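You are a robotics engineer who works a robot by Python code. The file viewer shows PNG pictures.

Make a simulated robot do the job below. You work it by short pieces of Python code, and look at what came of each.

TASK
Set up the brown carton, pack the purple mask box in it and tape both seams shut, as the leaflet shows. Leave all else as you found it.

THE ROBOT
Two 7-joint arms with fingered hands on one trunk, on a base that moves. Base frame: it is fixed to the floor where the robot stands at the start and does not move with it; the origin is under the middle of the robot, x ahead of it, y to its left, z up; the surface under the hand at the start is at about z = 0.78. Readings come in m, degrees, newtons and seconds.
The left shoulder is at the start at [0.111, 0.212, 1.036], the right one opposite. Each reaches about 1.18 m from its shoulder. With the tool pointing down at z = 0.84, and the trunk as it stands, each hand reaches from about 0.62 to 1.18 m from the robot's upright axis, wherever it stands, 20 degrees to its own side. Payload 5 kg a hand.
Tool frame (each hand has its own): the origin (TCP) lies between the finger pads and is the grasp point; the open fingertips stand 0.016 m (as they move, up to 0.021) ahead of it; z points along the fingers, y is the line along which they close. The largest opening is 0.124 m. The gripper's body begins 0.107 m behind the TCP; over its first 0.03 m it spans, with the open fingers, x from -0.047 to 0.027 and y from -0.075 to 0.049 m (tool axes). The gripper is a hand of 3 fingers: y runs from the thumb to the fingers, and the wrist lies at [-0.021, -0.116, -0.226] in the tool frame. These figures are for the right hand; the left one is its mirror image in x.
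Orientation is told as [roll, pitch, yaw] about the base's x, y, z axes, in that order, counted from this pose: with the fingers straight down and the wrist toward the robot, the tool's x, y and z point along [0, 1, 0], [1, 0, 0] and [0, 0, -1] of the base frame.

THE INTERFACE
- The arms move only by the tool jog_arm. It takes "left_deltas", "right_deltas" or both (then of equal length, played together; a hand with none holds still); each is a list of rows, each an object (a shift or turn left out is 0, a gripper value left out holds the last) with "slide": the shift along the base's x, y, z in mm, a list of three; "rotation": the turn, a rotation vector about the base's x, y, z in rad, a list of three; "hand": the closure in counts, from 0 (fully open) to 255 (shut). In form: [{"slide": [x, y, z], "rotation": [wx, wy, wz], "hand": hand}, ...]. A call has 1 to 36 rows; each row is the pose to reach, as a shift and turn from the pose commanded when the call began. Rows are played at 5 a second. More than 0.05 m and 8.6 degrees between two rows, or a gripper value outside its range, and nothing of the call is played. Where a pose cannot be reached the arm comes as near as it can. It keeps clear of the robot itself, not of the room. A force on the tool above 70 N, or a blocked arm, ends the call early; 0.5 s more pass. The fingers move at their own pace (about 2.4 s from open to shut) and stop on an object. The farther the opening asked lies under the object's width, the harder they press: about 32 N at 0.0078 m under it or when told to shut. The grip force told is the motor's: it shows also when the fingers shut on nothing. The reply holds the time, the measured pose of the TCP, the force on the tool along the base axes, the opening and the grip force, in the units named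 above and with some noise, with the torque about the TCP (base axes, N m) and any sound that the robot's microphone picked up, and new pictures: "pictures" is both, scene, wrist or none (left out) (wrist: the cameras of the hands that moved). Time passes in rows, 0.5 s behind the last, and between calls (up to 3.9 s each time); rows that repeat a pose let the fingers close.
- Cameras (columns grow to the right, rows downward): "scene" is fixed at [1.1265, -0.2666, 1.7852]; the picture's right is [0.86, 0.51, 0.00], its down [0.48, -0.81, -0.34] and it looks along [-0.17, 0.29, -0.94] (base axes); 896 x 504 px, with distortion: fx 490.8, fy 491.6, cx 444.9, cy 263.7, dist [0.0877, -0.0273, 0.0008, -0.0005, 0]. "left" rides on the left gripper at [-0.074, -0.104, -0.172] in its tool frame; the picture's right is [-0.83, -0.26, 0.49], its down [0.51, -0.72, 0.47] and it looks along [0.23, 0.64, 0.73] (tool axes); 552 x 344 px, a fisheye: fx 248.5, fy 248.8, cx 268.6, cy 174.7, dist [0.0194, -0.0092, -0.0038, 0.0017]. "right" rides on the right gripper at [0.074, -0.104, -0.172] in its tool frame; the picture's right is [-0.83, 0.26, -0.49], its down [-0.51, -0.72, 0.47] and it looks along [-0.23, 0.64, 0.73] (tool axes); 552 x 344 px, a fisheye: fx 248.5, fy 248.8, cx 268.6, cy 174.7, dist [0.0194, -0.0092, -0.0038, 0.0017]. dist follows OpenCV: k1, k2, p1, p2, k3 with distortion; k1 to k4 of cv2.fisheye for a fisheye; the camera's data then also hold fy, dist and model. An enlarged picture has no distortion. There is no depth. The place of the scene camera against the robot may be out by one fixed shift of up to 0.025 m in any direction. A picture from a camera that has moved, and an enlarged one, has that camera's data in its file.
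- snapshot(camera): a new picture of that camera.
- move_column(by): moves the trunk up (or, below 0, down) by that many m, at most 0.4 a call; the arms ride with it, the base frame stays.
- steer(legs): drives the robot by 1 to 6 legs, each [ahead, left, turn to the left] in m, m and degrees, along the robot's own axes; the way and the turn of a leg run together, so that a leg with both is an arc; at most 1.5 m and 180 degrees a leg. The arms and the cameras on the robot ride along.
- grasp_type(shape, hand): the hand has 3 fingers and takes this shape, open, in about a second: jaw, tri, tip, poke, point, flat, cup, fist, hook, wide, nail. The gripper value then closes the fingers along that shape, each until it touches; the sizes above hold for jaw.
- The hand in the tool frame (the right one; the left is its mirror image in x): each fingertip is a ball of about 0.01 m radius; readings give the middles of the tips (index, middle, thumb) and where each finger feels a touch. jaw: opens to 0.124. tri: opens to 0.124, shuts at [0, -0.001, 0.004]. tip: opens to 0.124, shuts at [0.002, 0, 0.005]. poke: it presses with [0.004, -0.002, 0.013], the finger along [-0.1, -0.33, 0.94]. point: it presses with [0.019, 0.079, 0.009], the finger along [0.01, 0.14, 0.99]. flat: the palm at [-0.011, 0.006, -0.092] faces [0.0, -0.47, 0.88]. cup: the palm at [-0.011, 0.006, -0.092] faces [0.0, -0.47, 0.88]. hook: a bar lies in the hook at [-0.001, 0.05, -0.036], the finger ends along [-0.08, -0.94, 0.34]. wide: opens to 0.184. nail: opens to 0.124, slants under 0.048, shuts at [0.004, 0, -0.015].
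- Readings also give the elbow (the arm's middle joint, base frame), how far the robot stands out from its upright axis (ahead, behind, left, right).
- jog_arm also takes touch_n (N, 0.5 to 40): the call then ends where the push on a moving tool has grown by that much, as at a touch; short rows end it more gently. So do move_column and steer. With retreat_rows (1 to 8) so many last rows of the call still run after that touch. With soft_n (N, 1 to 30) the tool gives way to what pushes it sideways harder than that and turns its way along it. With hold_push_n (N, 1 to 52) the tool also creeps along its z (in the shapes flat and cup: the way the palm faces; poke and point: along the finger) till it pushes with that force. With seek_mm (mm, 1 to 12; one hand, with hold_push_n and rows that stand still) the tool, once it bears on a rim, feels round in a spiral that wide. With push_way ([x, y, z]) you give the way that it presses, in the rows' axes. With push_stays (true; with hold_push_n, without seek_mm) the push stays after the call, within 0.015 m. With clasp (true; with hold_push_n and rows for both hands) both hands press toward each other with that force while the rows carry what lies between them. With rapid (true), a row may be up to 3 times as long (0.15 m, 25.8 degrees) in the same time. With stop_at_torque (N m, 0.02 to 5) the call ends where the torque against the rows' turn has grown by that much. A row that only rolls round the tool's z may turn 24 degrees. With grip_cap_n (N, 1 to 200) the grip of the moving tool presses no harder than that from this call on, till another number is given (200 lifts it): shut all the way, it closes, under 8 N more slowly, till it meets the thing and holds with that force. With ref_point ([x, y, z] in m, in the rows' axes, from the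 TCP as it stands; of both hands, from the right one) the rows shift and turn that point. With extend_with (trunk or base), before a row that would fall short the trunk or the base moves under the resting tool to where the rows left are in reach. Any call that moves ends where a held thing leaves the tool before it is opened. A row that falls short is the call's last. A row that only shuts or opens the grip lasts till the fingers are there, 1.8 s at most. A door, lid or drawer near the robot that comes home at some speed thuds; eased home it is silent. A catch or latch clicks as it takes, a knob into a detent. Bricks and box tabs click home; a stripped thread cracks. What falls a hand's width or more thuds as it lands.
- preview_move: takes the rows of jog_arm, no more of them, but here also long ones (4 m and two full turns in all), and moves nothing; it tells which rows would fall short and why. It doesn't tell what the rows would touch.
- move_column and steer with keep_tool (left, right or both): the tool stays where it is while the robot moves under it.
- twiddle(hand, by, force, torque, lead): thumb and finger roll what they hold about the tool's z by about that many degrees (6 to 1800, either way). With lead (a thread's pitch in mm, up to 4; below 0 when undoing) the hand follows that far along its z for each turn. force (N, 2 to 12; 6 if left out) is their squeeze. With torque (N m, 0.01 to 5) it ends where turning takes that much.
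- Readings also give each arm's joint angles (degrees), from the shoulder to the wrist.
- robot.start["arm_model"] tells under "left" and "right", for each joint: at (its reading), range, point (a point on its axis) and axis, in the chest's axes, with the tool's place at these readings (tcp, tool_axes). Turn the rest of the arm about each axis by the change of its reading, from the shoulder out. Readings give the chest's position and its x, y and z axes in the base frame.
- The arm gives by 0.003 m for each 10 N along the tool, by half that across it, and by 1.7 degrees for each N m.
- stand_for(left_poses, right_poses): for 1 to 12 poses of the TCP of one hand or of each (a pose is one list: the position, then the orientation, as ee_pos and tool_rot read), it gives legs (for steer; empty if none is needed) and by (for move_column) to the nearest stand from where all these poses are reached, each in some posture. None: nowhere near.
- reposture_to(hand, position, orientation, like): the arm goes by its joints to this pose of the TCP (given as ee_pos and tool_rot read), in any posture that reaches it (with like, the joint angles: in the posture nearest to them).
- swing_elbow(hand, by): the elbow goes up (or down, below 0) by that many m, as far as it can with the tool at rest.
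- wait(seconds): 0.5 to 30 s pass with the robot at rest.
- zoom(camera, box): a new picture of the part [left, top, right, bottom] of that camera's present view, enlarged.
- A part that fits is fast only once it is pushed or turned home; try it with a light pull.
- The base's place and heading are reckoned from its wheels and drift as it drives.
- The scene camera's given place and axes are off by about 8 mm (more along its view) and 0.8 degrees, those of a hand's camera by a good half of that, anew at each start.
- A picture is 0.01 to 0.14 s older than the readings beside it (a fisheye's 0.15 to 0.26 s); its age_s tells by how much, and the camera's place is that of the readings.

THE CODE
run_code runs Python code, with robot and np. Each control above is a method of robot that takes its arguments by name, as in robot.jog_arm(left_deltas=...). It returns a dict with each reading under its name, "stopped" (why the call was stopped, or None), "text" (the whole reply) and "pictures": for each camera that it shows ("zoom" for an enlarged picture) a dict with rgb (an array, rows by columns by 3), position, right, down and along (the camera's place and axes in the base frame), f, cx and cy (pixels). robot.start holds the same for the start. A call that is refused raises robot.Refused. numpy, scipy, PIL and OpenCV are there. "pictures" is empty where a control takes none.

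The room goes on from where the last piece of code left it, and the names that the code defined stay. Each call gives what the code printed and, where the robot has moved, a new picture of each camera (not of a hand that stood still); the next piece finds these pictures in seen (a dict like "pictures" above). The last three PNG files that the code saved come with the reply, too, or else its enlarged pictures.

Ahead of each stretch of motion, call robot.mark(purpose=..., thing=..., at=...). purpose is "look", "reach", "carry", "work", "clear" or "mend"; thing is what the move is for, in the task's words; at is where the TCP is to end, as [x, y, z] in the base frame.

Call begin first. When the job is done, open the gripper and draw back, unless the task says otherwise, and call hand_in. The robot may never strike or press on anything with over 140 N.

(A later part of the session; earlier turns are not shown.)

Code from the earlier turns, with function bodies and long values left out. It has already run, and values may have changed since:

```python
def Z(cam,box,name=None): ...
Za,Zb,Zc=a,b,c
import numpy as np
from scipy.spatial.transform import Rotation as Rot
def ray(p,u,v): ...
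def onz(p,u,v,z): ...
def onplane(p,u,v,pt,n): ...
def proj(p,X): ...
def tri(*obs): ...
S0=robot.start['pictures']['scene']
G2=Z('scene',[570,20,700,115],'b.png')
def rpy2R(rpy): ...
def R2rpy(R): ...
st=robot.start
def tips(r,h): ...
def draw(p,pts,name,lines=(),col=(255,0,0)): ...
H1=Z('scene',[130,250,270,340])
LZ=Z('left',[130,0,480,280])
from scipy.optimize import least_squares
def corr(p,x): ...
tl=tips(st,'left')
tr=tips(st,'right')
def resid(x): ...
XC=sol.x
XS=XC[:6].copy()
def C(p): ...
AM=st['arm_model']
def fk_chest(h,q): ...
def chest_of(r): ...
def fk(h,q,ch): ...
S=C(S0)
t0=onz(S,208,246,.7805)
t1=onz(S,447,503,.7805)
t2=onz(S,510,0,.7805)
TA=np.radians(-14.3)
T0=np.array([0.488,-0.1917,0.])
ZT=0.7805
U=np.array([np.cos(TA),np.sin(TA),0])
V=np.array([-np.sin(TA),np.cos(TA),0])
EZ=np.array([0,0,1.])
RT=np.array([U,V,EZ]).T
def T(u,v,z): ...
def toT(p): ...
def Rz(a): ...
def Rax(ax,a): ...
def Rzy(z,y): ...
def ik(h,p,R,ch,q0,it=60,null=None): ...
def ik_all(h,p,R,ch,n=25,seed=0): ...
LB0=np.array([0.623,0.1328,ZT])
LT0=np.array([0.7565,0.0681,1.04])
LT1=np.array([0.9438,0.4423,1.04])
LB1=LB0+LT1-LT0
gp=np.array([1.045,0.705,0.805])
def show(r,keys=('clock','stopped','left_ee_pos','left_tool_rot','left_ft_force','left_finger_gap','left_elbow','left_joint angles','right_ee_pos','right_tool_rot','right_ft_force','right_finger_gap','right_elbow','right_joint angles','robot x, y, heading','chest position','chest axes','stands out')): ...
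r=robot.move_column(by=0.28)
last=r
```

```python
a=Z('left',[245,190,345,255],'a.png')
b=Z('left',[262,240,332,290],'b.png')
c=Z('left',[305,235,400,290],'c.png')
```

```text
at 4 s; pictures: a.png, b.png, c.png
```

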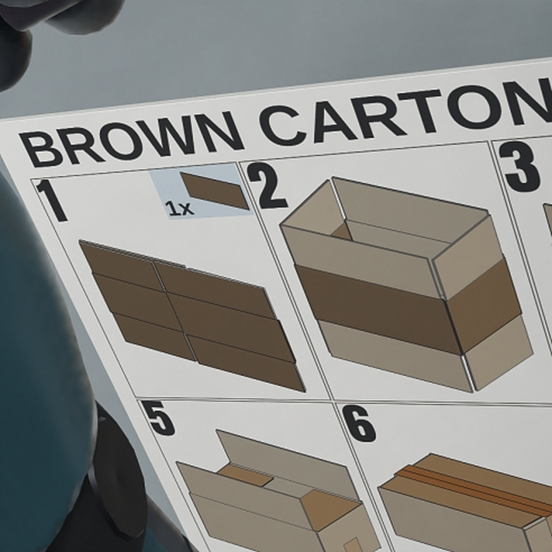

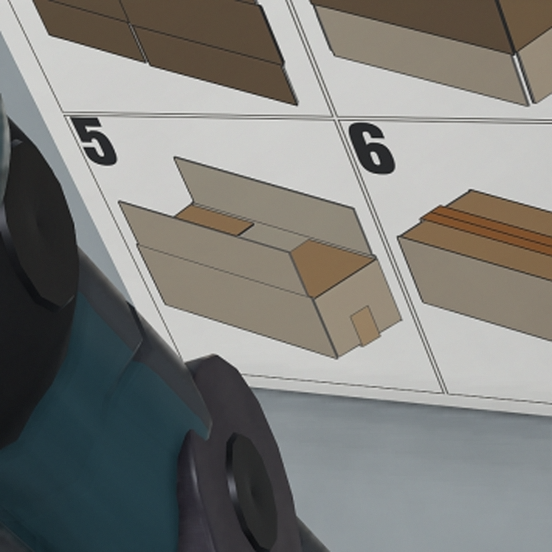

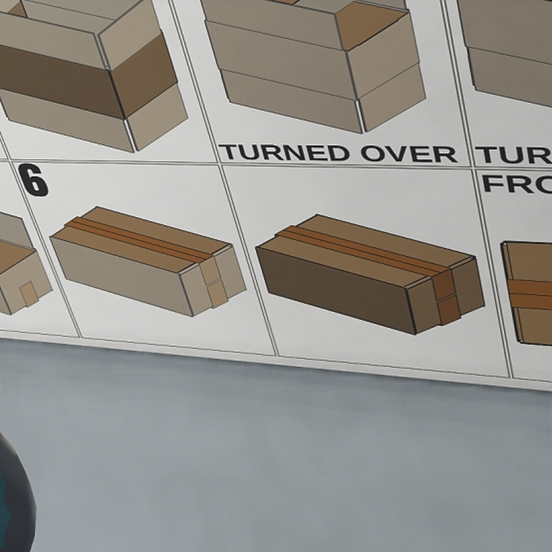

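```python
K1=Z('left',[350,70,505,185],'a.png')
K2=Z('right',[160,200,500,344],'b.png')
K3=Z('right',[95,80,275,230],'c.png')
```

```text
at 4 s; pictures: a.png, b.png, c.png
```

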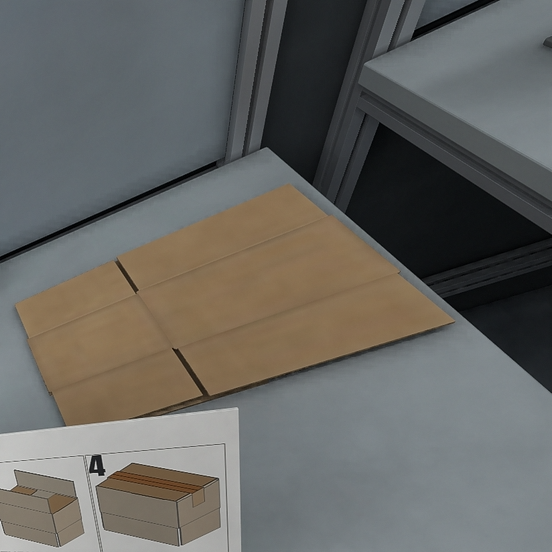

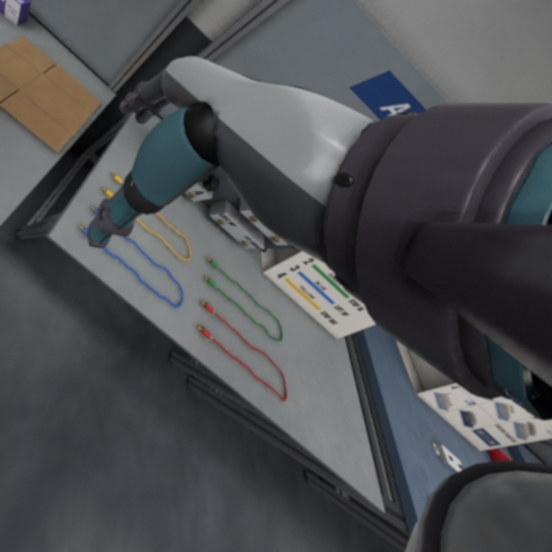

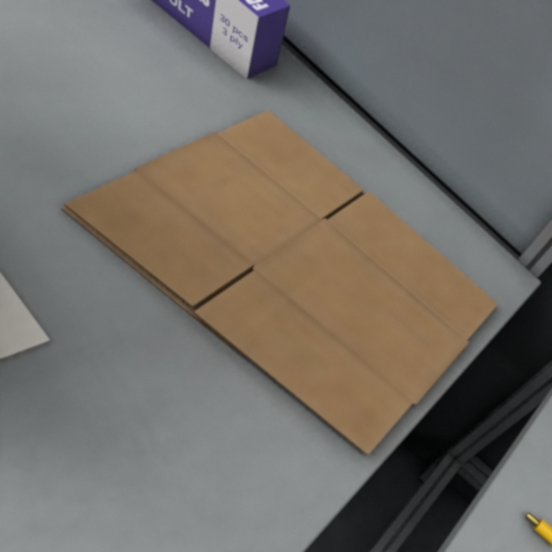

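```python
def CH(p,h): return corr(p,XC[6:12] if h=='right' else XC[12:18])
X,e=tri((C(H1),429,401),(CH(K2,'right'),48,236));print(X,toT(X),e)
for z in (0.85,0.9,X[2]):
    print(z,toT(onz(CH(K1,'left'),361,66,z)),toT(onz(CH(K1,'left'),551,197,z)),toT(onz(S,362,503,z)),toT(onz(S,197,322,z)))
X,e=tri((C(Za),108,414),(CH(K3,'right'),528,515));print('plug',toT(X),e)
obs={'A':[(C(Za),475,40),(CH(K3,'right'),64,206)],'s1o':[(C(Za),382,133),(CH(K3,'right'),192,305),(CH(K1,'left'),204,394)],
'D':[(C(Za),232,279),(CH(K3,'right'),369,453),(CH(K1,'left'),455,322)],'C':[(C(Za),423,469),(CH(K3,'right'),497,307),(CH(K1,'left'),290,184)],
'B':[(C(Za),658,195),(CH(K3,'right'),268,110),(CH(K1,'left'),14,304)],'c3':[(C(Za),280,334),(CH(K3,'right'),415,404),(CH(K1,'left'),401,272)],
'c4':[(C(Za),362,414),(CH(K3,'right'),468,342),(CH(K1,'left'),330,213)],'c1':[(C(Za),528,82),(CH(K3,'right'),134,169),(CH(K1,'left'),48,391)],'c2':[(C(Za),601,146),(CH(K3,'right'),217,132),(CH(K1,'left'),27,339)]}
for k,o in obs.items():
    X,e=tri(*o);print(k,toT(X),e)
print('table far right corner',toT(onz(CH(K1,'left'),266,147,ZT)),toT(onz(CH(K3,'right'),541,283,ZT)))
```

```text
[ 0.6138 -0.3288  0.8468] [ 0.1558 -0.1017  0.8468] [0.0014 0.0014]
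0.85 [ 0.7282 -0.0759  0.85  ] [ 0.4189 -0.0623  0.85  ] [ 0.6176 -0.0937  0.85  ] [ 0.1571 -0.1031  0.85  ]
0.9 [ 0.6668 -0.0314  0.9   ] [ 0.3838 -0.019   0.9   ] [ 0.6189 -0.0845  0.9   ] [ 0.1825 -0.0934  0.9   ]
0.8467899607532968 [ 0.7321 -0.0788  0.8468] [ 0.4211 -0.0651  0.8468] [ 0.6175 -0.0943  0.8468] [ 0.1554 -0.1037  0.8468]
plug [ 0.3881 -0.1511  0.8548] [0.0016 0.0016]
A [0.3429 0.4214 0.778 ] [0.0005 0.0005]
s1o [0.3497 0.2589 0.7814] [0.0027 0.0022 0.0021]
D [0.3543 0.0184 0.7783] [0.0022 0.0043 0.0037]
C [0.649  0.0265 0.7722] [0.0009 0.0019 0.0013]
B [0.6328 0.4343 0.7713] [0.0015 0.002  0.0017]
c3 [0.4383 0.0171 0.7783] [0.0029 0.0035 0.0034]
c4 [0.5636 0.0219 0.7775] [0.0018 0.0013 0.002 ]
c1 [0.4287 0.4302 0.776 ] [0.0027 0.0013 0.003 ]
c2 [0.5457 0.4331 0.7724] [0.0026 0.0027 0.0027]
table far right corner [0.7327 0.0184 0.7805] [0.7406 0.0017 0.7805]
at 4 s; pictures: none, as the robot has not moved
```

```python
def Tv(u,v,z): return u*U+v*V+z*EZ
def segdist(a,b,c,d,n=25):
    P=a+np.linspace(0,1,n)[:,None]*(b-a);Q=c+np.linspace(0,1,n)[:,None]*(d-c)
    return np.min(np.linalg.norm(P[:,None]-Q[None],axis=2))
def leafclr(e,w): return min(segdist(e,w,LT0,LT1),segdist(e,w,LT0,LB0),segdist(e,w,LT1,LB1))
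def Rg(beta,phi):
    b=Tv(np.cos(np.radians(beta)),np.sin(np.radians(beta)),0);r_=-b;c,s=np.cos(np.radians(phi)),np.sin(np.radians(phi))
    x=c*r_+s*EZ;y=-s*r_+c*EZ;return np.array([x,y,np.cross(x,y)]).T
def gun_tool(al): return Rzy([np.sin(np.radians(al)),0,-np.cos(np.radians(al))],[0,-1,0])
def report(h,name,p,R,ch):
    sols=ik_all(h,p,R,ch,n=30)
    sgn=-1 if h=='left' else 1
    sols=[s for s in sols if s[0][5]*sgn>0]
    if not sols: print(h,name,'NONE');return
    sols.sort(key=lambda s:s[1][2])
    mid=min(sols,key=lambda s:abs(s[1][2]-1.25))
    print(h,name,len(sols),'elbow z %.2f..%.2f'%(sols[0][1][2],sols[-1][1][2]),'q',np.round(mid[0]),'elbow',np.round(toT(mid[1]),2),'wrist',np.round(toT(mid[2]),2),'clr %.2f'%leafclr(mid[1],mid[2]))
ch0=chest_of(last);ch=(ch0[0]+np.array([0.28,0.197,0]),ch0[1])
def sc(a):return np.sin(np.radians(a)),np.cos(np.radians(a))
s,c=sc(35);RL=Rzy(Tv(0,-s,-c),V)
report('left','fold',T(.49,.44,.79),RL,ch);report('left','fold up',T(.49,.19,1.0),RL,ch)
for rho in(0,45):
    s,c=sc(rho);report('right','stop%d'%rho,T(.48,0.0+rho*.002,.79),Rzy(Tv(0,s,-c),U),ch)
report('right','strut',T(.49,.2,1.0),Rzy(-EZ,V),ch)
be=35;s,c=sc(be);b=Tv(c,s,0);n=Tv(-s,c,0);cc=T(.42,.2,0)
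report('right','stand',cc-.11*b+.925*EZ,Rzy(b-.15*EZ,n),ch)
report('right','midturn',cc-.11*b+.96*EZ,Rzy(b,-EZ),ch)
report('right','turned',cc-.11*b+.845*EZ,Rzy(b-.2*EZ,-n),ch)
al=20;GT=gun_tool(al);gp=np.array([-.195,.04,0])
report('left','gun',np.array([1.05,.705,.805]),GT,ch)
for top in(.987,.905):
    for s_,dz,phi in((-.133,-.045,280),(0,.012,300),(.133,-.05,325),(.133,-.05,285)):
        G=Rg(be,phi);report('left','tape %.2f %.2f %d'%(top,s_,phi),cc+s_*b+(top+dz)*EZ+G@gp,G@GT,ch)
s,c=sc(15);report('left','purple',T(.68,.58,.865),Rzy(Tv(s,0,-c),U),ch)
```

```text
left fold 9 elbow z 0.98..1.02 q [ 66.   3. -46.  62.  32. -98. 113.] elbow [0.06 0.63 1.02] wrist [0.47 0.47 1.04] clr 0.01
left fold up 1 elbow z 1.26..1.26 q [101.  -9. -87.  58.  80. -91. 142.] elbow [0.17 0.55 1.26] wrist [0.47 0.22 1.25] clr 0.22
right stop0 6 elbow z 1.09..1.38 q [  83.   72.  -96.   98. -144.   40. -109.] elbow [ 0.06 -0.26  1.24] wrist [ 0.36 -0.02  1.02] clr 0.38
right stop45 9 elbow z 0.91..1.30 q [ 102.   66. -133.   87.   69.   16.   75.] elbow [ 0.11 -0.23  1.27] wrist [ 0.36 -0.08  0.93] clr 0.45
right strut 9 elbow z 1.09..1.52 q [ 91.  59. -75.  87. -69.  65. 124.] elbow [ 0.16 -0.18  1.24] wrist [0.51 0.08 1.23] clr 0.42
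right stand 16 elbow z 0.84..1.32 q [ 35.  85. -58. 111.  22.  37. -50.] elbow [-0.04 -0.32  1.25] wrist [ 0.22 -0.08  0.98] clr 0.41
right midturn 6 elbow z 0.85..1.35 q [ 109.  -23.  131.  134.  153.  104. -144.] elbow [0.2 0.4 1.3] wrist [0.13 0.02 1.08] clr 0.18
right turned 9 elbow z 0.87..1.04 q [  8.  57. -39. 119. 124.  63.  10.] elbow [-0.13 -0.25  1.04] wrist [0.08 0.1  0.87] clr 0.24
left gun 9 elbow z 0.99..1.21 q [  85.   58.  -91.   59.  136.  -55. -119.] elbow [-0.15  0.98  1.21] wrist [0.24 1.11 1.02] clr 0.37
left tape 0.99 -0.13 280 15 elbow z 0.89..1.34 q [ 112.    4. -106.  122.   14.  -79. -172.] elbow [0.16 0.66 1.33] wrist [0.1  0.24 1.22] clr 0.21
left tape 0.99 0.00 300 13 elbow z 0.97..1.57 q [ 126.   16. -112.  105.   39.  -39. -172.] elbow [0.11 0.75 1.44] wrist [0.29 0.37 1.3 ] clr 0.27
left tape 0.99 0.13 325 8 elbow z 1.06..1.45 q [ 80.   8. -49.  66.  65. -60. 113.] elbow [0.1  0.69 1.11] wrist [0.5  0.52 1.21] clr 0.11
left tape 0.99 0.13 285 16 elbow z 0.95..1.49 q [ 120.   16. -116.   98.   19.  -39. -172.] elbow [0.12 0.75 1.39] wrist [0.33 0.41 1.22] clr 0.21
left tape 0.91 -0.13 280 15 elbow z 0.86..1.26 q [ 103.    4. -110.  118.    5.  -79. -172.] elbow [0.16 0.66 1.26] wrist [0.1  0.24 1.14] clr 0.15
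left tape 0.91 0.00 300 13 elbow z 0.93..1.49 q [ 115.   17. -111.  104.   29.  -41. -172.] elbow [0.12 0.76 1.36] wrist [0.29 0.37 1.21] clr 0.19
left tape 0.91 0.13 325 7 elbow z 1.03..1.38 q [ 114.    7. -130.   62.  164.  -15.   78.] elbow [0.15 0.69 1.34] wrist [0.5  0.52 1.13] clr 0.20
left tape 0.91 0.13 285 17 elbow z 0.92..1.41 q [ 110.   16. -114.   95.   10.  -40. -172.] elbow [0.13 0.76 1.32] wrist [0.33 0.41 1.14] clr 0.15
left purple 15 elbow z 1.02..1.25 q [ 102.   12. -119.   52.   49.  -22.   69.] elbow [0.13 0.73 1.25] wrist [0.51 0.6  1.05] clr 0.12
at 4 s; pictures: none, as the robot has not moved
```

```python
def chest_at(base_xy,heading,ch_local):
    Rr=Rz(heading);return (np.array([*base_xy,0])+Rr@ch_local[0],Rr@ch_local[1])
chl=(np.array([0.0285,-0.002,1.326]),ch0[1])
def wrap(a):return (np.asarray(a)+180)%360-180
def ik_sw(h,p,R,ch,q0,sw,it=40):
    # elbow swivel sw: 0 = out to the side, + = up
    q=np.array(q0,float)
    for i in range(it):
        pp,RR,pts,axs=fk(h,q,ch)
        S_=pts[1];Wl=RR.T@(pts[5]-pp);Wd=p+R@Wl
        d=Wd-S_;D=np.linalg.norm(d);d/=D
        l1=np.linalg.norm(pts[3]-pts[1]);l2=np.linalg.norm(pts[5]-pts[3])
        if D>l1+l2-1e-3:return None
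        a=(l1*l1-l2*l2+D*D)/(2*D);rr=np.sqrt(l1*l1-a*a)
        side=np.cross(EZ,d);side/=np.linalg.norm(side);up=np.cross(d,side)
        if h=='right':side=-side
        Ed=S_+a*d+rr*(np.cos(np.radians(sw))*side+np.sin(np.radians(sw))*up)
        e=np.r_[p-pp,0.3*Rot.from_matrix(R@RR.T).as_rotvec(),0.5*(Ed-pts[3])]
        if np.linalg.norm(e)<1e-3:break
        J=np.array([np.r_[np.cross(ax,pp-o),0.3*ax,0.5*np.cross(ax,pts[3]-o)*(k<3)] for k,(ax,o) in enumerate(zip(axs,pts))]).T
        n=np.linalg.norm(e)
        if n>0.2:e*=0.2/n
        q+=np.degrees(np.linalg.solve(J.T@J+1e-4*np.eye(7),J.T@e))
    if np.linalg.norm(e)>5e-3:return None
    return wrap(q),pts[3],pts[5]
def flip(q):
    q=q.copy();q[4]+=180;q[5]*=-1;q[6]+=180;return wrap(q)
def scan(h,name,p,R,ch,sws=(-30,-10,10,30,50)):
    q=np.array(last[h+'_joint angles']);print(h,name)
    for sw in sws:
        o=ik_sw(h,p,R,ch,q,sw,it=80)
        if o is None:print('   ',sw,'none');continue
        q=o[0]
        qq=q if (q[5]<0)==(h=='left') else flip(q)
        print('   ',sw,np.round(qq).astype(int),'elbow',np.round(toT(o[1]),2),'clr %.2f'%leafclr(o[1],o[2]))
bxy=T(-.29,.29,0)[:2];print(bxy);ch=chest_at(bxy,-14.3,chl)
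scan('left','fold',T(.49,.44,.79),RL,ch);scan('left','fold up',T(.49,.19,1.0),RL,ch)
scan('left','gun',np.array([1.05,.705,.805]),GT,ch)
for be in(0,35):
  s,c=sc(be);b=Tv(c,s,0)
  for s_,dz,phi in((-.133,-.045,280),(.133,-.05,325),(.133,-.05,285)):
    G=Rg(be,phi);scan('left','tape be %d %.2f %d'%(be,s_,phi),cc+s_*b+(.95+dz)*EZ+G@gp,G@GT,ch,sws=(-30,0,30))
```

```text
[0.2786 0.1609]
left fold
    -30 [ 68  30 -56  77  52 -93 126] elbow [0.09 0.71 1.05] clr 0.01
    -10 [ 81  35 -79  77  67 -81 133] elbow [0.13 0.74 1.13] clr 0.05
    10 [  95   34 -103   77   82  -69  136] elbow [0.16 0.74 1.21] clr 0.10
    30 [ 108   29 -126   77   97  -56  137] elbow [0.19 0.71 1.29] clr 0.14
    50 [ 117   21 -146   77  115  -44  132] elbow [0.21 0.65 1.36] clr 0.17
left fold up
    -30 [  87   12  -63   77   62 -106  146] elbow [0.2  0.57 1.16] clr 0.12
    -10 [ 98  15 -82  77  78 -94 151] elbow [0.22 0.59 1.24] clr 0.20
    10 [ 111   15 -102   77   93  -81  152] elbow [0.23 0.59 1.33] clr 0.27
    30 [ 122   11 -120   77  109  -69  149] elbow [0.22 0.56 1.41] clr 0.32
    50 [ 131    3 -137   77  128  -57  142] elbow [0.21 0.5  1.48] clr 0.34
left gun
    -30 [  31   56    1   61   95  -78 -112] elbow [-0.15  0.9   1.07] clr 0.34
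    -10 [  34   66  -19   61  113  -68 -115] elbow [-0.15  0.93  1.13] clr 0.35
    10 [  51   74  -53   61  133  -59 -121] elbow [-0.14  0.95  1.2 ] clr 0.36
    30 [  89   76 -107   61  156  -53 -132] elbow [-0.1   0.96  1.26] clr 0.36
    50 [ 115   70 -149   61 -179  -51 -145] elbow [-0.06  0.94  1.31] clr 0.36
left tape be 0 -0.13 280
    -30 [ 58  43 -53 131  39 -45 108] elbow [0.01 0.81 1.05] clr 0.14
    0 [ 95  51 -95 131  16 -31 149] elbow [0.08 0.85 1.24] clr 0.15
    30 [ 129   39 -134  131  -21  -32 -155] elbow [0.13 0.78 1.43] clr 0.15
left tape be 0 0.13 325
    -30 none
    0 none
    30 none
left tape be 0 0.13 285
    -30 [ 77  29 -57  85  77 -38  73] elbow [0.14 0.7  1.11] clr 0.09
    0 [ 99  34 -91  85  96 -18  76] elbow [0.17 0.74 1.25] clr 0.18
    30 [ 120   28 -126   85 -129   -6  -38] elbow [0.19 0.7  1.39] clr 0.25
left tape be 35 -0.13 280
    -30 [ 70  24 -75 131  -4 -87 153] elbow [0.12 0.66 1.05] clr 0.14
    0 [  99   25 -102  131    5  -87 -179] elbow [0.2  0.67 1.24] clr 0.17
    30 [ 125   14 -125  131   13  -83 -151] elbow [0.22 0.59 1.43] clr 0.19
left tape be 35 0.13 325
    -30 [ 76  33 -53  79  71 -52 120] elbow [0.12 0.74 1.11] clr 0.10
    0 [ 97  39 -90  79  91 -32 124] elbow [0.14 0.78 1.24] clr 0.17
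    30 [ 119   34 -126   79  129  -14  107] elbow [0.17 0.74 1.37] clr 0.24
left tape be 35 0.13 285
    -30 [ 69  36 -55 108  19 -55 136] elbow [0.08 0.75 1.07] clr 0.10
    0 [ 98  42 -93 108  16 -47 167] elbow [0.13 0.79 1.25] clr 0.17
    30 [ 125   34 -129  108    8  -42 -158] elbow [0.16 0.74 1.42] clr 0.18
at 4 s; pictures: none, as the robot has not moved
```

```python
def leg_to(xy,heading,r):
    x,y,h0=r['robot x, y, heading'];d=Rz(-h0)[:2,:2]@(np.array(xy)-[x,y]);th=np.radians(heading-h0)
    if abs(th)>1e-3:
        Vm=np.array([[np.sin(th),-(1-np.cos(th))],[1-np.cos(th),np.sin(th)]])/th;d=np.linalg.solve(Vm,d)
    return [float(d[0]),float(d[1]),float(np.degrees(th))]
lg=leg_to(bxy,-14.3,last);print(lg)
r=robot.steer(legs=[lg]);last=r;show(r)
```

```text
[0.2576133901603029, 0.19229120280996795, -14.100000000000003]
clock 7.0
stopped None
left_ee_pos [1.0488, 0.2768, 1.2645]
left_tool_rot [-0.1, 0.0, -15.0]
left_ft_force [-0.3, 0.3, 0.5]
left_finger_gap 0.1237
left_elbow [0.7757, 0.582, 1.1691]
left_joint angles [78.0, 44.7, -23.3, 110.3, 52.0, -108.3, 32.5]
right_ee_pos [0.8536, -0.2783, 1.2427]
right_tool_rot [-0.1, 0.0, -15.0]
right_ft_force [-0.5, -1.3, -0.1]
right_finger_gap 0.1237
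right_elbow [0.4311, -0.5062, 1.2568]
right_joint angles [89.9, 58.7, -46.8, 119.1, -116.2, 95.6, -131.5]
robot x, y, heading [0.286, 0.1613, -14.8]
chest position [0.3127, 0.1533, 1.3262]
chest axes [[0.9154, -0.2453, -0.3192], [0.2589, 0.9659, 0.0001], [0.3083, -0.0827, 0.9477]]
stands out [0.804, 0.26, 0.634, 0.701]
at 7 s; pictures: scene, right, left
```

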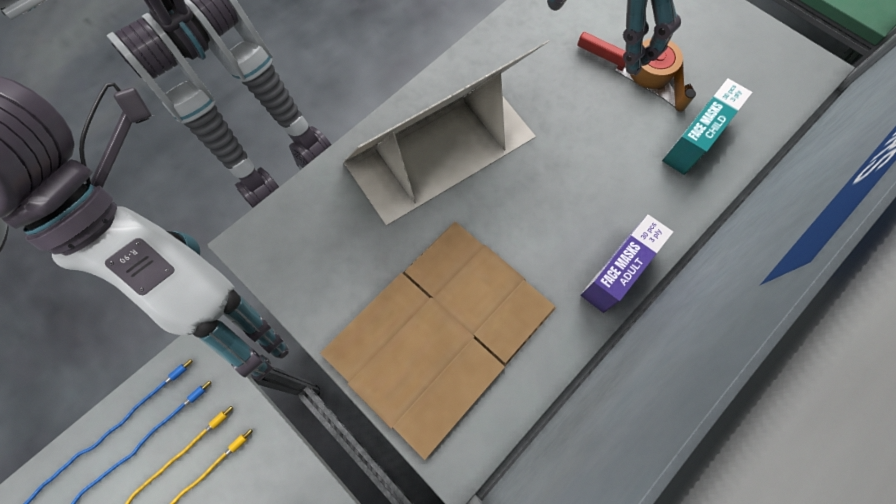

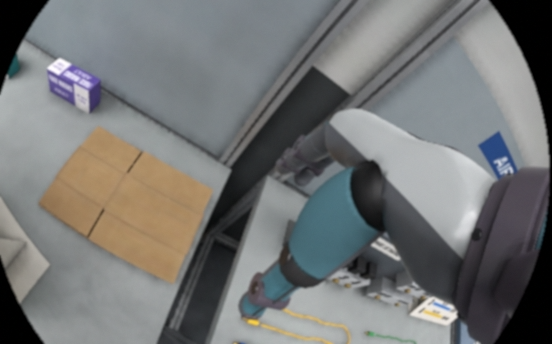

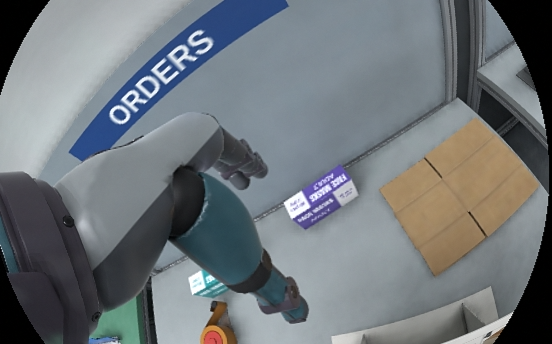

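```python
M1=Z('left',[370,105,548,285],'a.png')
M2=Z('right',[30,115,240,295],'b.png')
M3=Z('scene',[170,270,300,390]);draw(M3,[],'c.png');print([proj(C(M3),x) for x in tips(last,'right')]);draw(C(M3),tips(last,'right'),'c.png')
tips2=tips(last,'right')
```

```text
[array([624.155 , 341.8869]), array([554.1382, 414.6724]), array([276.9474,  -1.1214])]
at 7 s; pictures: a.png, b.png, c.png
```

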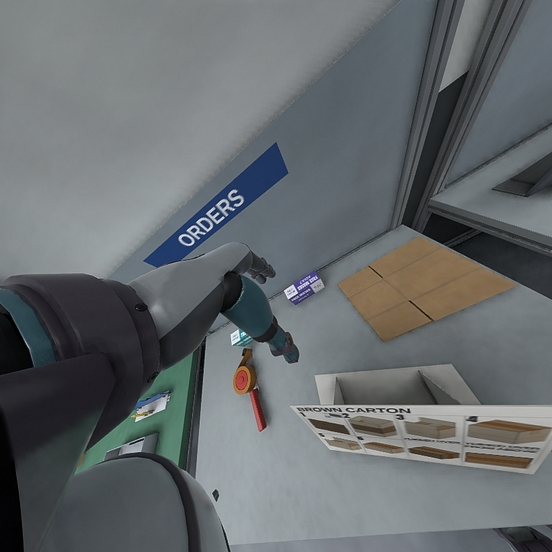

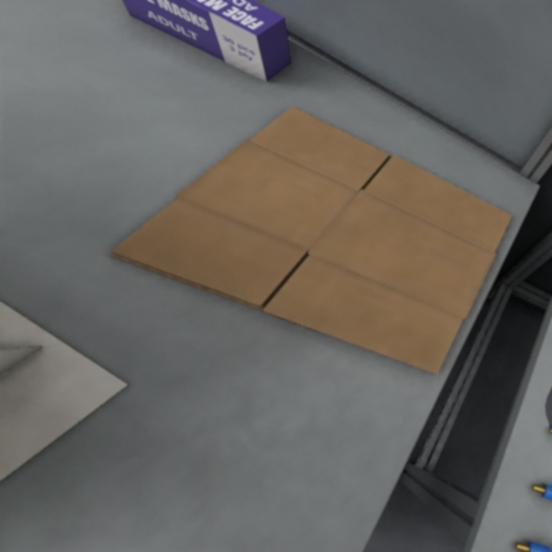

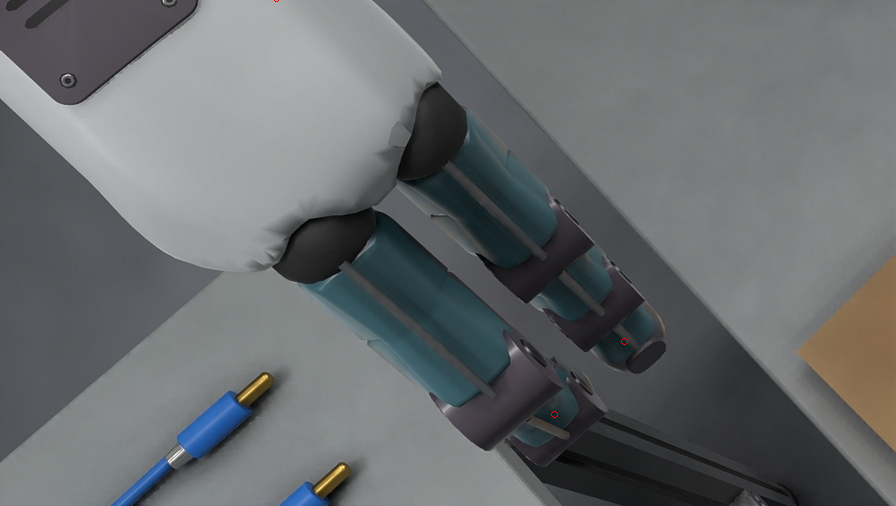

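```python
M1=Z('left',[375,165,490,280],'a.png')
M4=Z('left',[278,160,365,235],'b.png')
M5=Z('left',[195,295,245,343],'c.png')
```

```text
at 7 s; pictures: a.png, b.png, c.png
```

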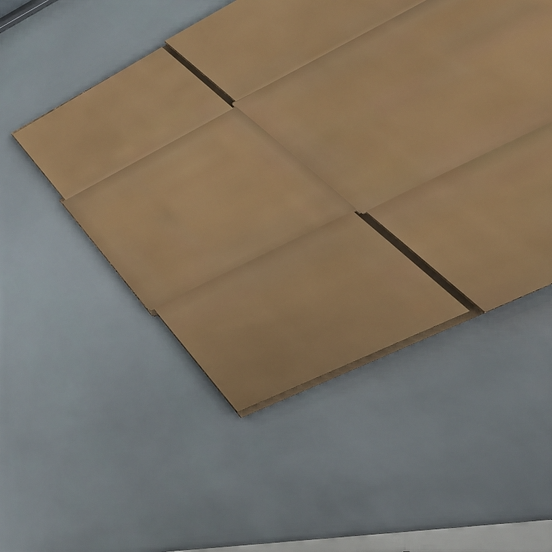

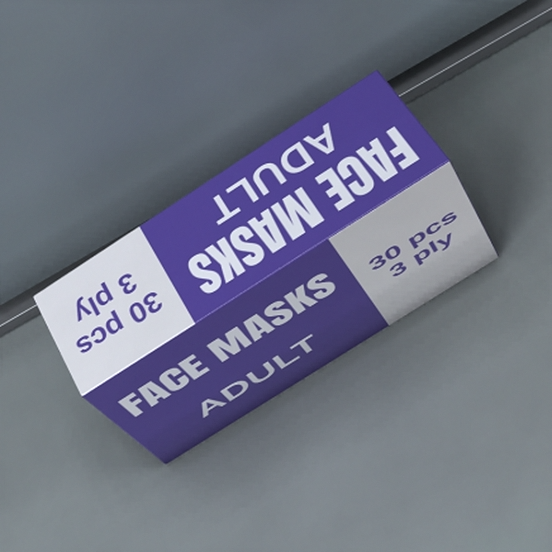

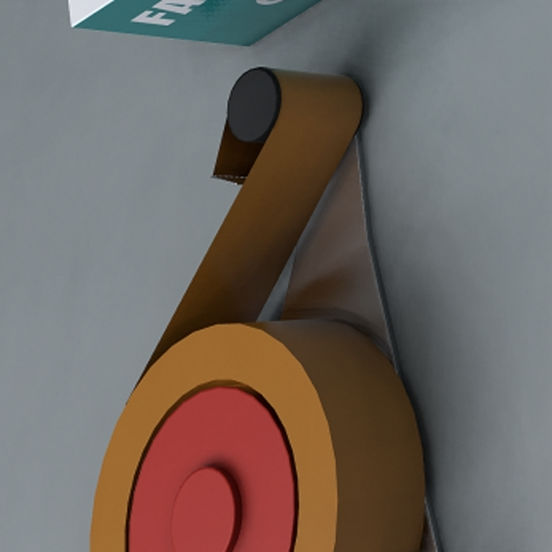

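```python
def corrH(p,x):
    # mount error in the camera's own axes
    q=dict(p);B=np.array([p['right'],p['down'],p['along']]).T
    q['position']=np.array(p['position'])+B@x[:3]
    B2=B@Rot.from_rotvec(x[3:6]).as_matrix()
    q['right'],q['down'],q['along']=B2.T
    return q
def odo(p,x):
    q=dict(p);Rr=Rz(np.degrees(x[2]))
    q['position']=Rr@np.array(p['position'])+[x[0],x[1],0]
    for k in('right','down','along'):q[k]=Rr@np.array(p[k])
    return q
VW={}  # name -> (pic, cam, group)
for n in 'Za Zb Zc G1 G2 H1 H2 H3 M3'.split():VW[n]=(globals()[n],'scene',None)
for n in 'G3 E1 E2 E3'.split():VW[n]=(globals()[n],'right','r0')
VW['LZ']=(LZ,'left','l0');VW['K1']=(K1,'left','l1');VW['K3']=(K3,'right','r1');VW['K2']=(K2,'right','r1');VW['M2']=(M2,'right','r2')
for n in 'M1 M4 M5'.split():VW[n]=(globals()[n],'left','l2')
OB={'A':[('Za',475,40),('E1',48,115),('K3',64,206),('M2',112,251),('M1',238,410)],
's1o':[('Za',382,133),('E1',385,393),('K3',192,305),('K1',204,394),('M2',261,305),('M1',469,311)],
's2o':[('Za',567,297),('K3',361,192),('K1',116,261),('M2',387,155),('M1',163,47)],
'D':[('Za',232,279),('E3',149,499),('K3',369,453),('K1',455,322),('M2',438,373)],
'C':[('Za',423,469),('E3',438,161),('K3',497,307),('K1',290,184),('M2',511,217)],
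'B':[('Za',658,195),('G3',289,156),('K3',268,110),('K1',14,304),('M2',293,107),('M1',13,133)],
'c3':[('Za',280,334),('E3',264,381),('K3',415,404),('K1',401,272),('M2',466,318)],
'c4':[('Za',362,414),('E3',381,241),('K3',468,342),('K1',330,213),('M2',496,251)],
'c1':[('Za',528,82),('E1',232,79),('K3',134,169),('K1',48,391),('M2',176,198),('M1',149,312)],
'c2':[('Za',601,146),('K3',217,132),('K1',27,339),('M2',249,141),('M1',62,203)],
'basec':[('H3',304,481),('G3',61,315),('K3',50,340),('M2',128,384)],
'pTFR':[('Zc',448,406),('G3',313,46),('M4',377,70),('M2',287,20)],
'pTNR':[('Zc',366,343),('M4',450,161),('M2',257,36)],
'pTNL':[('Zc',543,117),('M4',81,395)],'pTFL':[('Zc',625,176),('M4',33,296)],
'pBNR':[('Zc',320,389),('G3',272,127),('K3',250,77),('M2',267,81),('M4',498,257)],
'pBFR':[('Zc',397,446),('G3',297,123),('K3',277,64),('M2',290,62)],
'LT0':[('H3',236,290),('LZ',458,117),('K1',237,408)],'LB0':[('H3',201,327),('LZ',436,454)],'LT1':[('H3',697,38),('LZ',51,292)],
'roller':[('G2',740,391),('G1',529,298),('M5',254,104)],'blade':[('G1',528,223),('M5',213,177)],'hub':[('G2',577,191),('M5',203,515)],
'nb':[('H1',429,401),('K2',48,236)]}
KN=[('H2',577,443,tl[0],1),('H2',613,402,tl[1],1),('H2',238,252,tl[2],1),('H1',706,348,tr[0],1),('M3',628,337,tips2[0],0)]
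groups=['r0','l0','l1','r1','r2','l2'];names=list(OB)
def cams(x):
    out={}
    for n,(p,c,g) in VW.items():
        if c=='scene':out[n]=corr(p,x[:6])
        else:
            q=corrH(p,(x[6:12] if c=='right' else x[12:18])+x[22+6*groups.index(g):28+6*groups.index(g)])
            out[n]=odo(q,x[18:21]) if g[1] in '01' else q
    return out
def ba_res(x):
    cs=cams(x);P=x[58:].reshape(-1,3);r=[]
    for n,X in zip(names,P):
        for vn,u,v in OB[n]:
            p=cs[vn];sig=max(1.2,p['f']*0.0009)
            r+=list((proj(p,X)-[u,v])/sig)
    for vn,u,v,X,o in KN:
        if o:X=Rz(np.degrees(x[20]))@X+[x[18],x[19],0]
        r+=list((proj(cs[vn],X)-[u,v])/6)
    Pn=dict(zip(names,P));zt=x[21]
    for n,h,s in[('A',.006,.001),('B',.006,.001),('c1',.006,.001),('c2',.006,.001),('pBNR',0,.001),('pBFR',0,.001),('basec',.003,.002),('D',.012,.002),('C',.012,.002),('c3',.012,.002),('c4',.012,.002)]:r.append((Pn[n][2]-zt-h)/s)
    for n in('pTNR','pTNL','pTFL'):r.append((Pn[n][2]-Pn['pTFR'][2])/.0005)
    r+=list(x[:3]/.014)+list(x[3:6]/np.radians(.6))
    for o in(6,12):r+=list(x[o:o+3]/.003)+list(x[o+3:o+6]/np.radians(.35))
    r+=[x[18]/.005,x[19]/.005,x[20]/np.radians(.4),(zt-.78)/.005]
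    for k in range(6):r+=list(x[22+6*k:25+6*k]/.0008)+list(x[25+6*k:28+6*k]/np.radians(.12))
    return np.array(r)
x0=np.zeros(58);x0[:6]=XS;x0[21]=.78
cs=cams(x0);P0=[tri(*[(cs[vn],u,v) for vn,u,v in OB[n]])[0] for n in names]
sol=least_squares(ba_res,np.r_[x0,np.ravel(P0)],x_scale=1e-3,loss='soft_l1');XB=sol.x
print(sol.cost,len(sol.fun));print('scene',XB[:3],np.degrees(XB[3:6]));print('right',XB[6:9],np.degrees(XB[9:12]));print('left',XB[12:15],np.degrees(XB[15:18]));print('odo',XB[18:20],np.degrees(XB[20]),'zt',XB[21])
PT=dict(zip(names,XB[58:].reshape(-1,3)));cs=cams(XB)
for n in names:print(n,PT[n],toT(PT[n]),[round(float(np.linalg.norm(proj(cs[vn],PT[n])-[u,v])),1) for vn,u,v in OB[n]])
```

```text
47.85622804900424 268
scene [ 0.0024 -0.0089  0.0158] [-0.3256 -0.6377 -0.4342]
right [-0.0053 -0.0002 -0.005 ] [ 0.0057  0.0232 -0.1341]
left [-0.0022 -0.0014 -0.006 ] [ 0.1766  0.0075 -0.4363]
odo [ 0.0032 -0.0004] -0.04018675025639196 zt 0.7783379128455254
A [0.9295 0.1284 0.7848] [0.3488 0.4192 0.7848] [0.9, 0.3, 2.1, 0.8, 1.3]
s1o [ 0.8939 -0.0313  0.7908] [0.3538 0.2557 0.7908] [1.1, 0.4, 1.3, 0.8, 0.6, 0.1]
s2o [ 1.1711 -0.0927  0.7883] [0.6374 0.2646 0.7883] [1.6, 2.3, 2.2, 1.9, 3.0]
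D [ 0.8396 -0.2634  0.7906] [0.3584 0.0173 0.7906] [0.5, 0.1, 1.1, 1.2, 1.3]
C [ 1.1233 -0.3264  0.7894] [0.6489 0.0264 0.7894] [1.9, 0.5, 2.6, 0.9, 1.4]
B [1.2088 0.0665 0.784 ] [0.6347 0.4282 0.784 ] [0.8, 2.4, 0.9, 0.9, 0.3, 1.6]
c3 [ 0.9203 -0.2855  0.7907] [0.442  0.0159 0.7907] [1.1, 0.3, 0.7, 0.9, 0.8]
c4 [ 1.0413 -0.3119  0.7895] [0.5658 0.0202 0.7895] [0.5, 0.5, 1.2, 1.6, 1.6]
c1 [1.0132 0.114  0.7844] [0.4334 0.4259 0.7844] [1.6, 0.8, 0.8, 1.2, 1.7, 1.3]
c2 [1.1252 0.0878 0.7836] [0.5484 0.4282 0.7836] [1.6, 0.7, 0.7, 0.9, 1.9]
basec [0.7984 0.0441 0.7808] [0.2426 0.3051 0.7808] [1.8, 0.7, 1.4, 0.6]
pTFR [1.3026 0.1072 0.8772] [0.7155 0.4909 0.8772] [1.3, 1.4, 1.2, 2.9]
pTNR [1.2448 0.1178 0.8772] [0.657  0.4869 0.8772] [1.4, 0.7, 0.3]
pTNL [1.279  0.3044 0.8772] [0.6439 0.6761 0.8772] [0.0, 0.0]
pTFL [1.3369 0.2936 0.8771] [0.7028 0.68   0.8771] [0.8, 0.5]
pBNR [1.2451 0.1177 0.7788] [0.6573 0.4868 0.7788] [0.3, 2.2, 2.3, 1.0, 1.3]
pBFR [1.3032 0.1085 0.7787] [0.7158 0.4922 0.7787] [0.5, 0.9, 0.1, 1.3]
LT0 [0.7611 0.0647 1.0444] [0.2013 0.3159 1.0444] [0.3, 0.2, 0.4]
LB0 [0.6286 0.129  0.787 ] [0.057  0.3455 0.787 ] [1.0, 0.7]
LT1 [0.9472 0.4389 1.0434] [0.2892 0.7245 1.0434] [0.3, 0.5]
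roller [1.2487 0.666  0.8295] [0.5253 1.019  0.8295] [0.8, 0.3, 0.5]
blade [1.2386 0.6933 0.8273] [0.5088 1.043  0.8273] [1.6, 0.5]
hub [1.146  0.7297 0.8317] [0.4101 1.0553 0.8317] [1.3, 0.5]
nb [ 0.6179 -0.3299  0.8506] [ 0.16   -0.1019  0.8506] [0.5, 1.0]
at 7 s; pictures: none, as the robot has not moved
```

```python
XS=XB[:6].copy();XR=XB[6:12].copy();XL=XB[12:18].copy();ZT=float(XB[21])
def C(p): return corr(p,XS)
def CH(p,h): return corrH(p,XR if h=='right' else XL)
LB0,LT0,LT1=PT['LB0'],PT['LT0'],PT['LT1'];LB1=LB0+LT1-LT0
from scipy.interpolate import CubicSpline,PchipInterpolator
from scipy.spatial.transform import Slerp,RotationSpline
CMD={};HAND={'left':0,'right':0}
def meas(r,h): return np.array(r[h+'_ee_pos']),rpy2R(r[h+'_tool_rot'])
def sync(h=None):
    for k in([h] if h else['left','right']):CMD[k]=meas(last,k)
sync()
def ang(Ra,Rb): return np.degrees(np.linalg.norm(Rot.from_matrix(Rb@Ra.T).as_rotvec()))
def dense(h,wps,start=None):
    ps=[start or CMD[h]]+[(np.array(w[0],float),w[1]) for w in wps]
    s=np.r_[0,np.cumsum([max(np.linalg.norm(b[0]-a[0])/0.045,ang(a[1],b[1])/7.8,1e-3) for a,b in zip(ps,ps[1:])])]
    fp=PchipInterpolator(s,np.array([p[0] for p in ps])) if len(ps)>2 else (lambda t:ps[0][0]+(ps[1][0]-ps[0][0])*t/s[-1])
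    fr=Slerp(s,Rot.from_matrix(np.array([p[1] for p in ps])))
    return s,fp,fr
def ease(t,a=0.2):
    # trapezoid speed
    vm=1/(1-a)
    return np.where(t<a,vm*t*t/(2*a),np.where(t>1-a,1-vm*(1-t)**2/(2*a),vm*(t-a/2)))
def need(h,wps,speed=0.8):
    s,_,_=dense(h,wps);return int(np.ceil(s[-1]/speed*1.25))+1
def sample(h,wps,n,a=0.2):
    s,fp,fr=dense(h,wps);ts=np.clip(ease(np.arange(1,n+1)/n,a)*s[-1],0,s[-1])
    return [(np.array(fp(t)),fr(t).as_matrix()) for t in ts]
def rows_of(h,poses,hand=None):
    p0,R0=CMD[h];out=[]
    for i,(p,R) in enumerate(poses):
        d={'slide':[float(x) for x in(p-p0)*1000],'rotation':[float(x) for x in Rot.from_matrix(R@R0.T).as_rotvec()]}
        if hand is not None:
            v=hand[i] if hasattr(hand,'__len__') else hand
            if v is not None:d['hand']=int(round(v))
        out.append(d)
    return out
def brief(r,hs=('left','right')):
    print('t',r['clock'],'stopped',r['stopped'])
    for h in hs:
        p,R=meas(r,h)
        print(' ',h,'T',toT(p),'rot',r[h+'_tool_rot'],'err mm',np.round(RT.T@(p-CMD[h][0])*1000,1),'%.1fdeg'%ang(R,CMD[h][1]),'F',np.round(RT.T@np.array(r[h+'_ft_force']),1),'M',np.round(RT.T@np.array(r[h+'_ft_torque']),2),'gap',r[h+'_finger_gap'],'grip',r[h+'_gripper_force'],'elb',np.round(toT(r[h+'_elbow']),2),'q',np.round(r[h+'_joint angles']).astype(int))
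    known=('clock','stopped','text','pictures','trunk travel left (down, up)','robot x, y, heading','stands out','chest position','chest axes')
    for k,v in r.items():
        if k not in known and not k.endswith(('ee_pos','tool_rot','ft_force','ft_torque','finger_gap','gripper_force','_shape','fingertips','joint angles','_elbow')):print('  *',k,v)
def play(left=None,right=None,lh=None,rh=None,quiet=False,**kw):
    global last
    a={}
    if left is not None:a['left_deltas']=rows_of('left',left,lh)
    if right is not None:a['right_deltas']=rows_of('right',right,rh)
    r=robot.jog_arm(**a,**kw);last=r
    for h,ps in(('left',left),('right',right)):
        if ps is not None:
            CMD[h]=ps[-1] if not(r['stopped'] or 'hold_push_n' in kw or 'soft_n' in kw) else (meas(r,h)[0],ps[-1][1] if ang(ps[-1][1],meas(r,h)[1])<1.5 else meas(r,h)[1])
    if not quiet:brief(r,[h for h,ps in(('left',left),('right',right)) if ps is not None])
    return r
def go(left=None,right=None,lh=None,rh=None,n=None,speed=0.8,hold=0,**kw):
    n=n or max(need(h,w,speed) for h,w in(('left',left),('right',right)) if w is not None)
    L=sample('left',left,n) if left is not None else None;Rr=sample('right',right,n) if right is not None else None
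    if hold:
        L=L and L+[L[-1]]*hold;Rr=Rr and Rr+[Rr[-1]]*hold
    return play(L,Rr,lh,rh,**kw)
def cnt(gap): return int(np.clip(round(255*(1-gap/0.124)),0,255))
def jpath(h,q1,n=11,q0=None):
    ch=chest_of(last);q0=np.array(last[h+'_joint angles']) if q0 is None else q0
    for t in np.linspace(0,1,n):
        p,R,pts,_=fk(h,q0+(q1-q0)*t,ch);print('  %.1f'%t,np.round(toT(p),3),'wrist',np.round(toT(pts[5]),2),'elb',np.round(toT(pts[3]),2),'clr %.2f %.2f'%(leafclr(pts[3],pts[5]),leafclr(pts[5],p)))
def repost(h,p,R,q):
    global last
    r=robot.reposture_to(hand=h,position=[float(x) for x in p],orientation=[float(x) for x in R2rpy(R)],like=[float(x) for x in q]);last=r;CMD[h]=(np.array(p),R);brief(r,[h]);return r
# carton frame while flat
cy=1.5;CU=Rz(cy)@U;CV=Rz(cy)@V
s,c=sc(35);RL=Rzy(-s*CV-c*EZ,CV);ballL=np.array([0.004,0.010,0.005])
foldL=(PT['c1']+PT['c2'])/2;foldR=(PT['c3']+PT['c4'])/2
bL=foldL+CV*0.022;bL[2]=ZT+0.010
pL=bL-RL@ballL
pre=pL+0.13*EZ+0.01*CV
q1,e,w=ik_sw('left',pre,RL,chest_of(last),last['left_joint angles'],25,it=100);print(q1);jpath('left',q1)
```

```text
[ 117.6502   36.2546 -121.706    86.6216   98.255   -65.897   138.9495]
  0.0 [0.43  0.595 1.265] wrist [0.31 0.62 1.49] elb [0.09 0.82 1.17] clr 0.25 0.28
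  0.1 [0.445 0.531 1.238] wrist [0.34 0.57 1.47] elb [0.1  0.82 1.19] clr 0.24 0.27
  0.2 [0.452 0.475 1.208] wrist [0.37 0.53 1.44] elb [0.12 0.81 1.2 ] clr 0.24 0.27
  0.3 [0.455 0.428 1.175] wrist [0.39 0.49 1.41] elb [0.13 0.8  1.22] clr 0.24 0.26
  0.4 [0.455 0.391 1.138] wrist [0.4  0.46 1.38] elb [0.14 0.79 1.24] clr 0.24 0.25
  0.5 [0.455 0.367 1.1  ] wrist [0.42 0.44 1.34] elb [0.15 0.78 1.26] clr 0.24 0.24
  0.6 [0.457 0.356 1.061] wrist [0.43 0.43 1.3 ] elb [0.16 0.78 1.28] clr 0.24 0.24
  0.7 [0.461 0.359 1.023] wrist [0.44 0.43 1.27] elb [0.16 0.77 1.3 ] clr 0.24 0.24
  0.8 [0.468 0.376 0.986] wrist [0.45 0.44 1.23] elb [0.17 0.76 1.32] clr 0.24 0.24
  0.9 [0.48  0.407 0.954] wrist [0.46 0.46 1.2 ] elb [0.17 0.76 1.34] clr 0.23 0.24
  1.0 [0.494 0.454 0.928] wrist [0.47 0.49 1.18] elb [0.17 0.76 1.36] clr 0.23 0.24
at 7 s; pictures: none, as the robot has not moved
```

```python
robot.mark(purpose='reach',thing='brown carton',at=[float(x) for x in pL])
repost('left',pre,RL,q1)
RR=Rz(-7.3)@Rzy(-EZ,CU)
gapR=0.05
bR=foldR-CV*0.020;bR[2]=ZT+0.011
pR=bR-RR@np.array([0.0045,0,0.004])
n=16
L=sample('left',[(pL+0.016*EZ,RL)],n);Rr=sample('right',[(pR+0.12*EZ,RR),(pR+0.016*EZ,RR)],n)
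print(robot.preview_move(left_deltas=rows_of('left',L),right_deltas=rows_of('right',Rr))['text'])
if last['left_elbow'][2]>1.28:
    r=play(L,Rr,255,cnt(gapR))
    print(r['left_fingertips'],r['right_fingertips'])
```

```text
t 11.0 stopped None
  left T [0.4938 0.4533 0.9278] rot [-0.1, 34.8, 76.9] err mm [-0.4 -0.5 -0.4] 0.3deg F [-0.1 -0.   0.8] M [ 0.02 -0.01 -0.02] gap 0.1238 grip 0.1 elb [0.17 0.76 1.35] q [ 115   37 -118   86   96  -68  139]
every row is in reach
left fingertips at the last pose, as now bent (base frame): [[1.098, 0.169, 0.77], [1.073, 0.174, 0.769], [1.063, 0.058, 0.854]]
right fingertips at the last pose, as now bent (base frame): [[1.045, -0.339, 0.804], [1.037, -0.363, 0.803], [0.907, -0.298, 0.806]]
t 14.8 stopped None
  left T [0.4955 0.4436 0.8157] rot [-0.1, 35.0, 77.0] err mm [ 1.  -0.2  1.5] 0.2deg F [-0.2 -0.4 -0.4] M [0.   0.03 0.02] gap 0.0165 grip 0.0 elb [0.18 0.73 1.28] q [ 106   33 -119   80   92  -61  139]
  right T [ 0.5054 -0.0066  0.8061] rot [0.1, -0.1, -20.2] err mm [ 1.4 -0.2 -3.2] 0.2deg F [-0.8 -0.6  0.1] M [-0.03 -0.01  0.02] gap 0.0507 grip 0.1 elb [ 0.02 -0.25  1.09] q [  65   47  -62   91 -147   59 -128]
  * left joints allow a turn about the tool's z of [360.0, -80.0]
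  * right joints allow a turn about the tool's z of [340.0, -30.0]
[[-0.0075, 0.014, 0.0044], [0.0148, 0.0153, 0.0048], [-0.0004, -0.024, 0.0035]] [[0.008, 0.0354, 0.0053], [-0.0149, 0.034, 0.0049], [0.0003, -0.0362, 0.0026]]
at 15 s; pictures: scene, right, left
```

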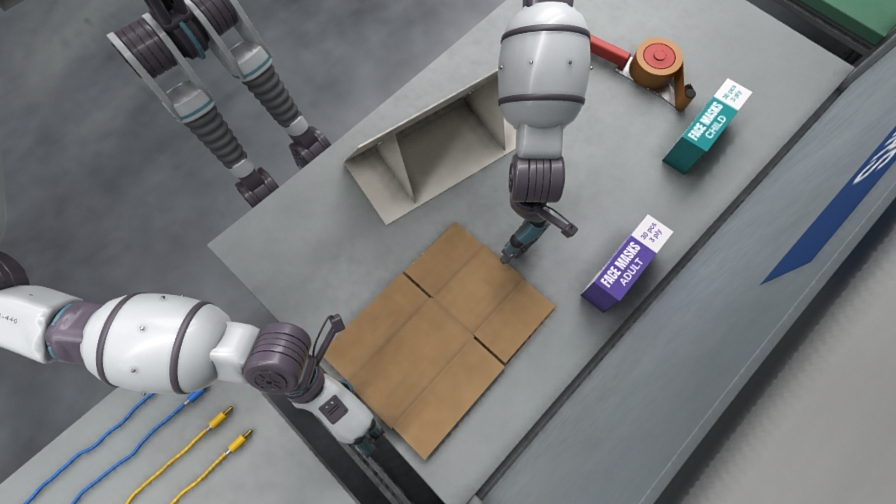

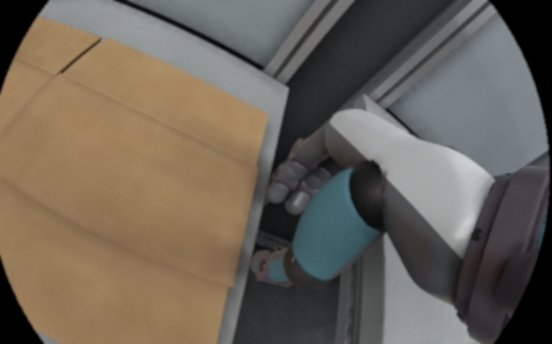

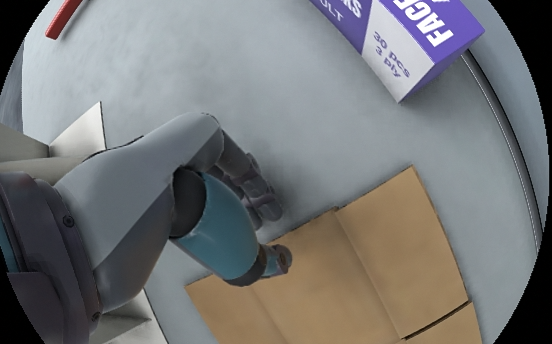

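```python
n=8
L=[(pL+(0.016-0.022*(i+1)/n)*EZ,RL) for i in range(n)]
Rr=[(pR+max(0.0,0.016-0.004*(i+1))*EZ,RR) for i in range(n)]
r=play(L,Rr,touch_n=2.5)
print([toT(x) for x in tips(r,'left')],[toT(x) for x in tips(r,'right')]);print(r['left_fingertips'])
```

```text
t 16.7 stopped stopped in row 5 (right hand): the force on the tool changed by as much as was asked; the commanded pose now lies on the row's line, as far along as the tool got
  left T [0.4943 0.4439 0.8073] rot [-0.1, 35.0, 77.0] err mm [0. 0. 0.] 0.2deg F [-0.6 -0.8 -0.7] M [ 0.03 -0.02  0.01] gap 0.0001 grip 31.8 elb [0.18 0.73 1.28] q [ 105   33 -118   79   92  -61  139]
  right T [ 0.5058 -0.0064  0.7967] rot [0.1, -0.1, -20.2] err mm [0. 0. 0.] 0.2deg F [-0.2 -0.  -0.2] M [ 0.01 -0.02 -0.03] gap 0.0507 grip 0.1 elb [ 0.02 -0.25  1.08] q [  64   47  -61   90 -148   58 -128]
  * right_touch [[0.013, 0.0356, 0.0158], None, None]
  * left joints allow a turn about the tool's z of [360.0, -80.0]
  * right joints allow a turn about the tool's z of [340.0, -30.0]
  * stopped in row 5 (right hand) the force on the tool changed by as much as was asked; the commanded pose now lies on the row's line, as far along as the tool got
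[array([0.5019, 0.4453, 0.801 ]), array([0.4796, 0.4429, 0.8044]), array([0.4934, 0.4383, 0.8088])] [array([ 0.5419, -0.002 ,  0.7915]), array([ 0.5381, -0.0247,  0.7918]), array([ 0.4699, -0.0023,  0.794 ])]
[[-0.0077, 0.0046, 0.0045], [0.0147, 0.0011, 0.0028], [0.001, -0.0055, 0.002]]
at 17 s; pictures: scene, right, left
```

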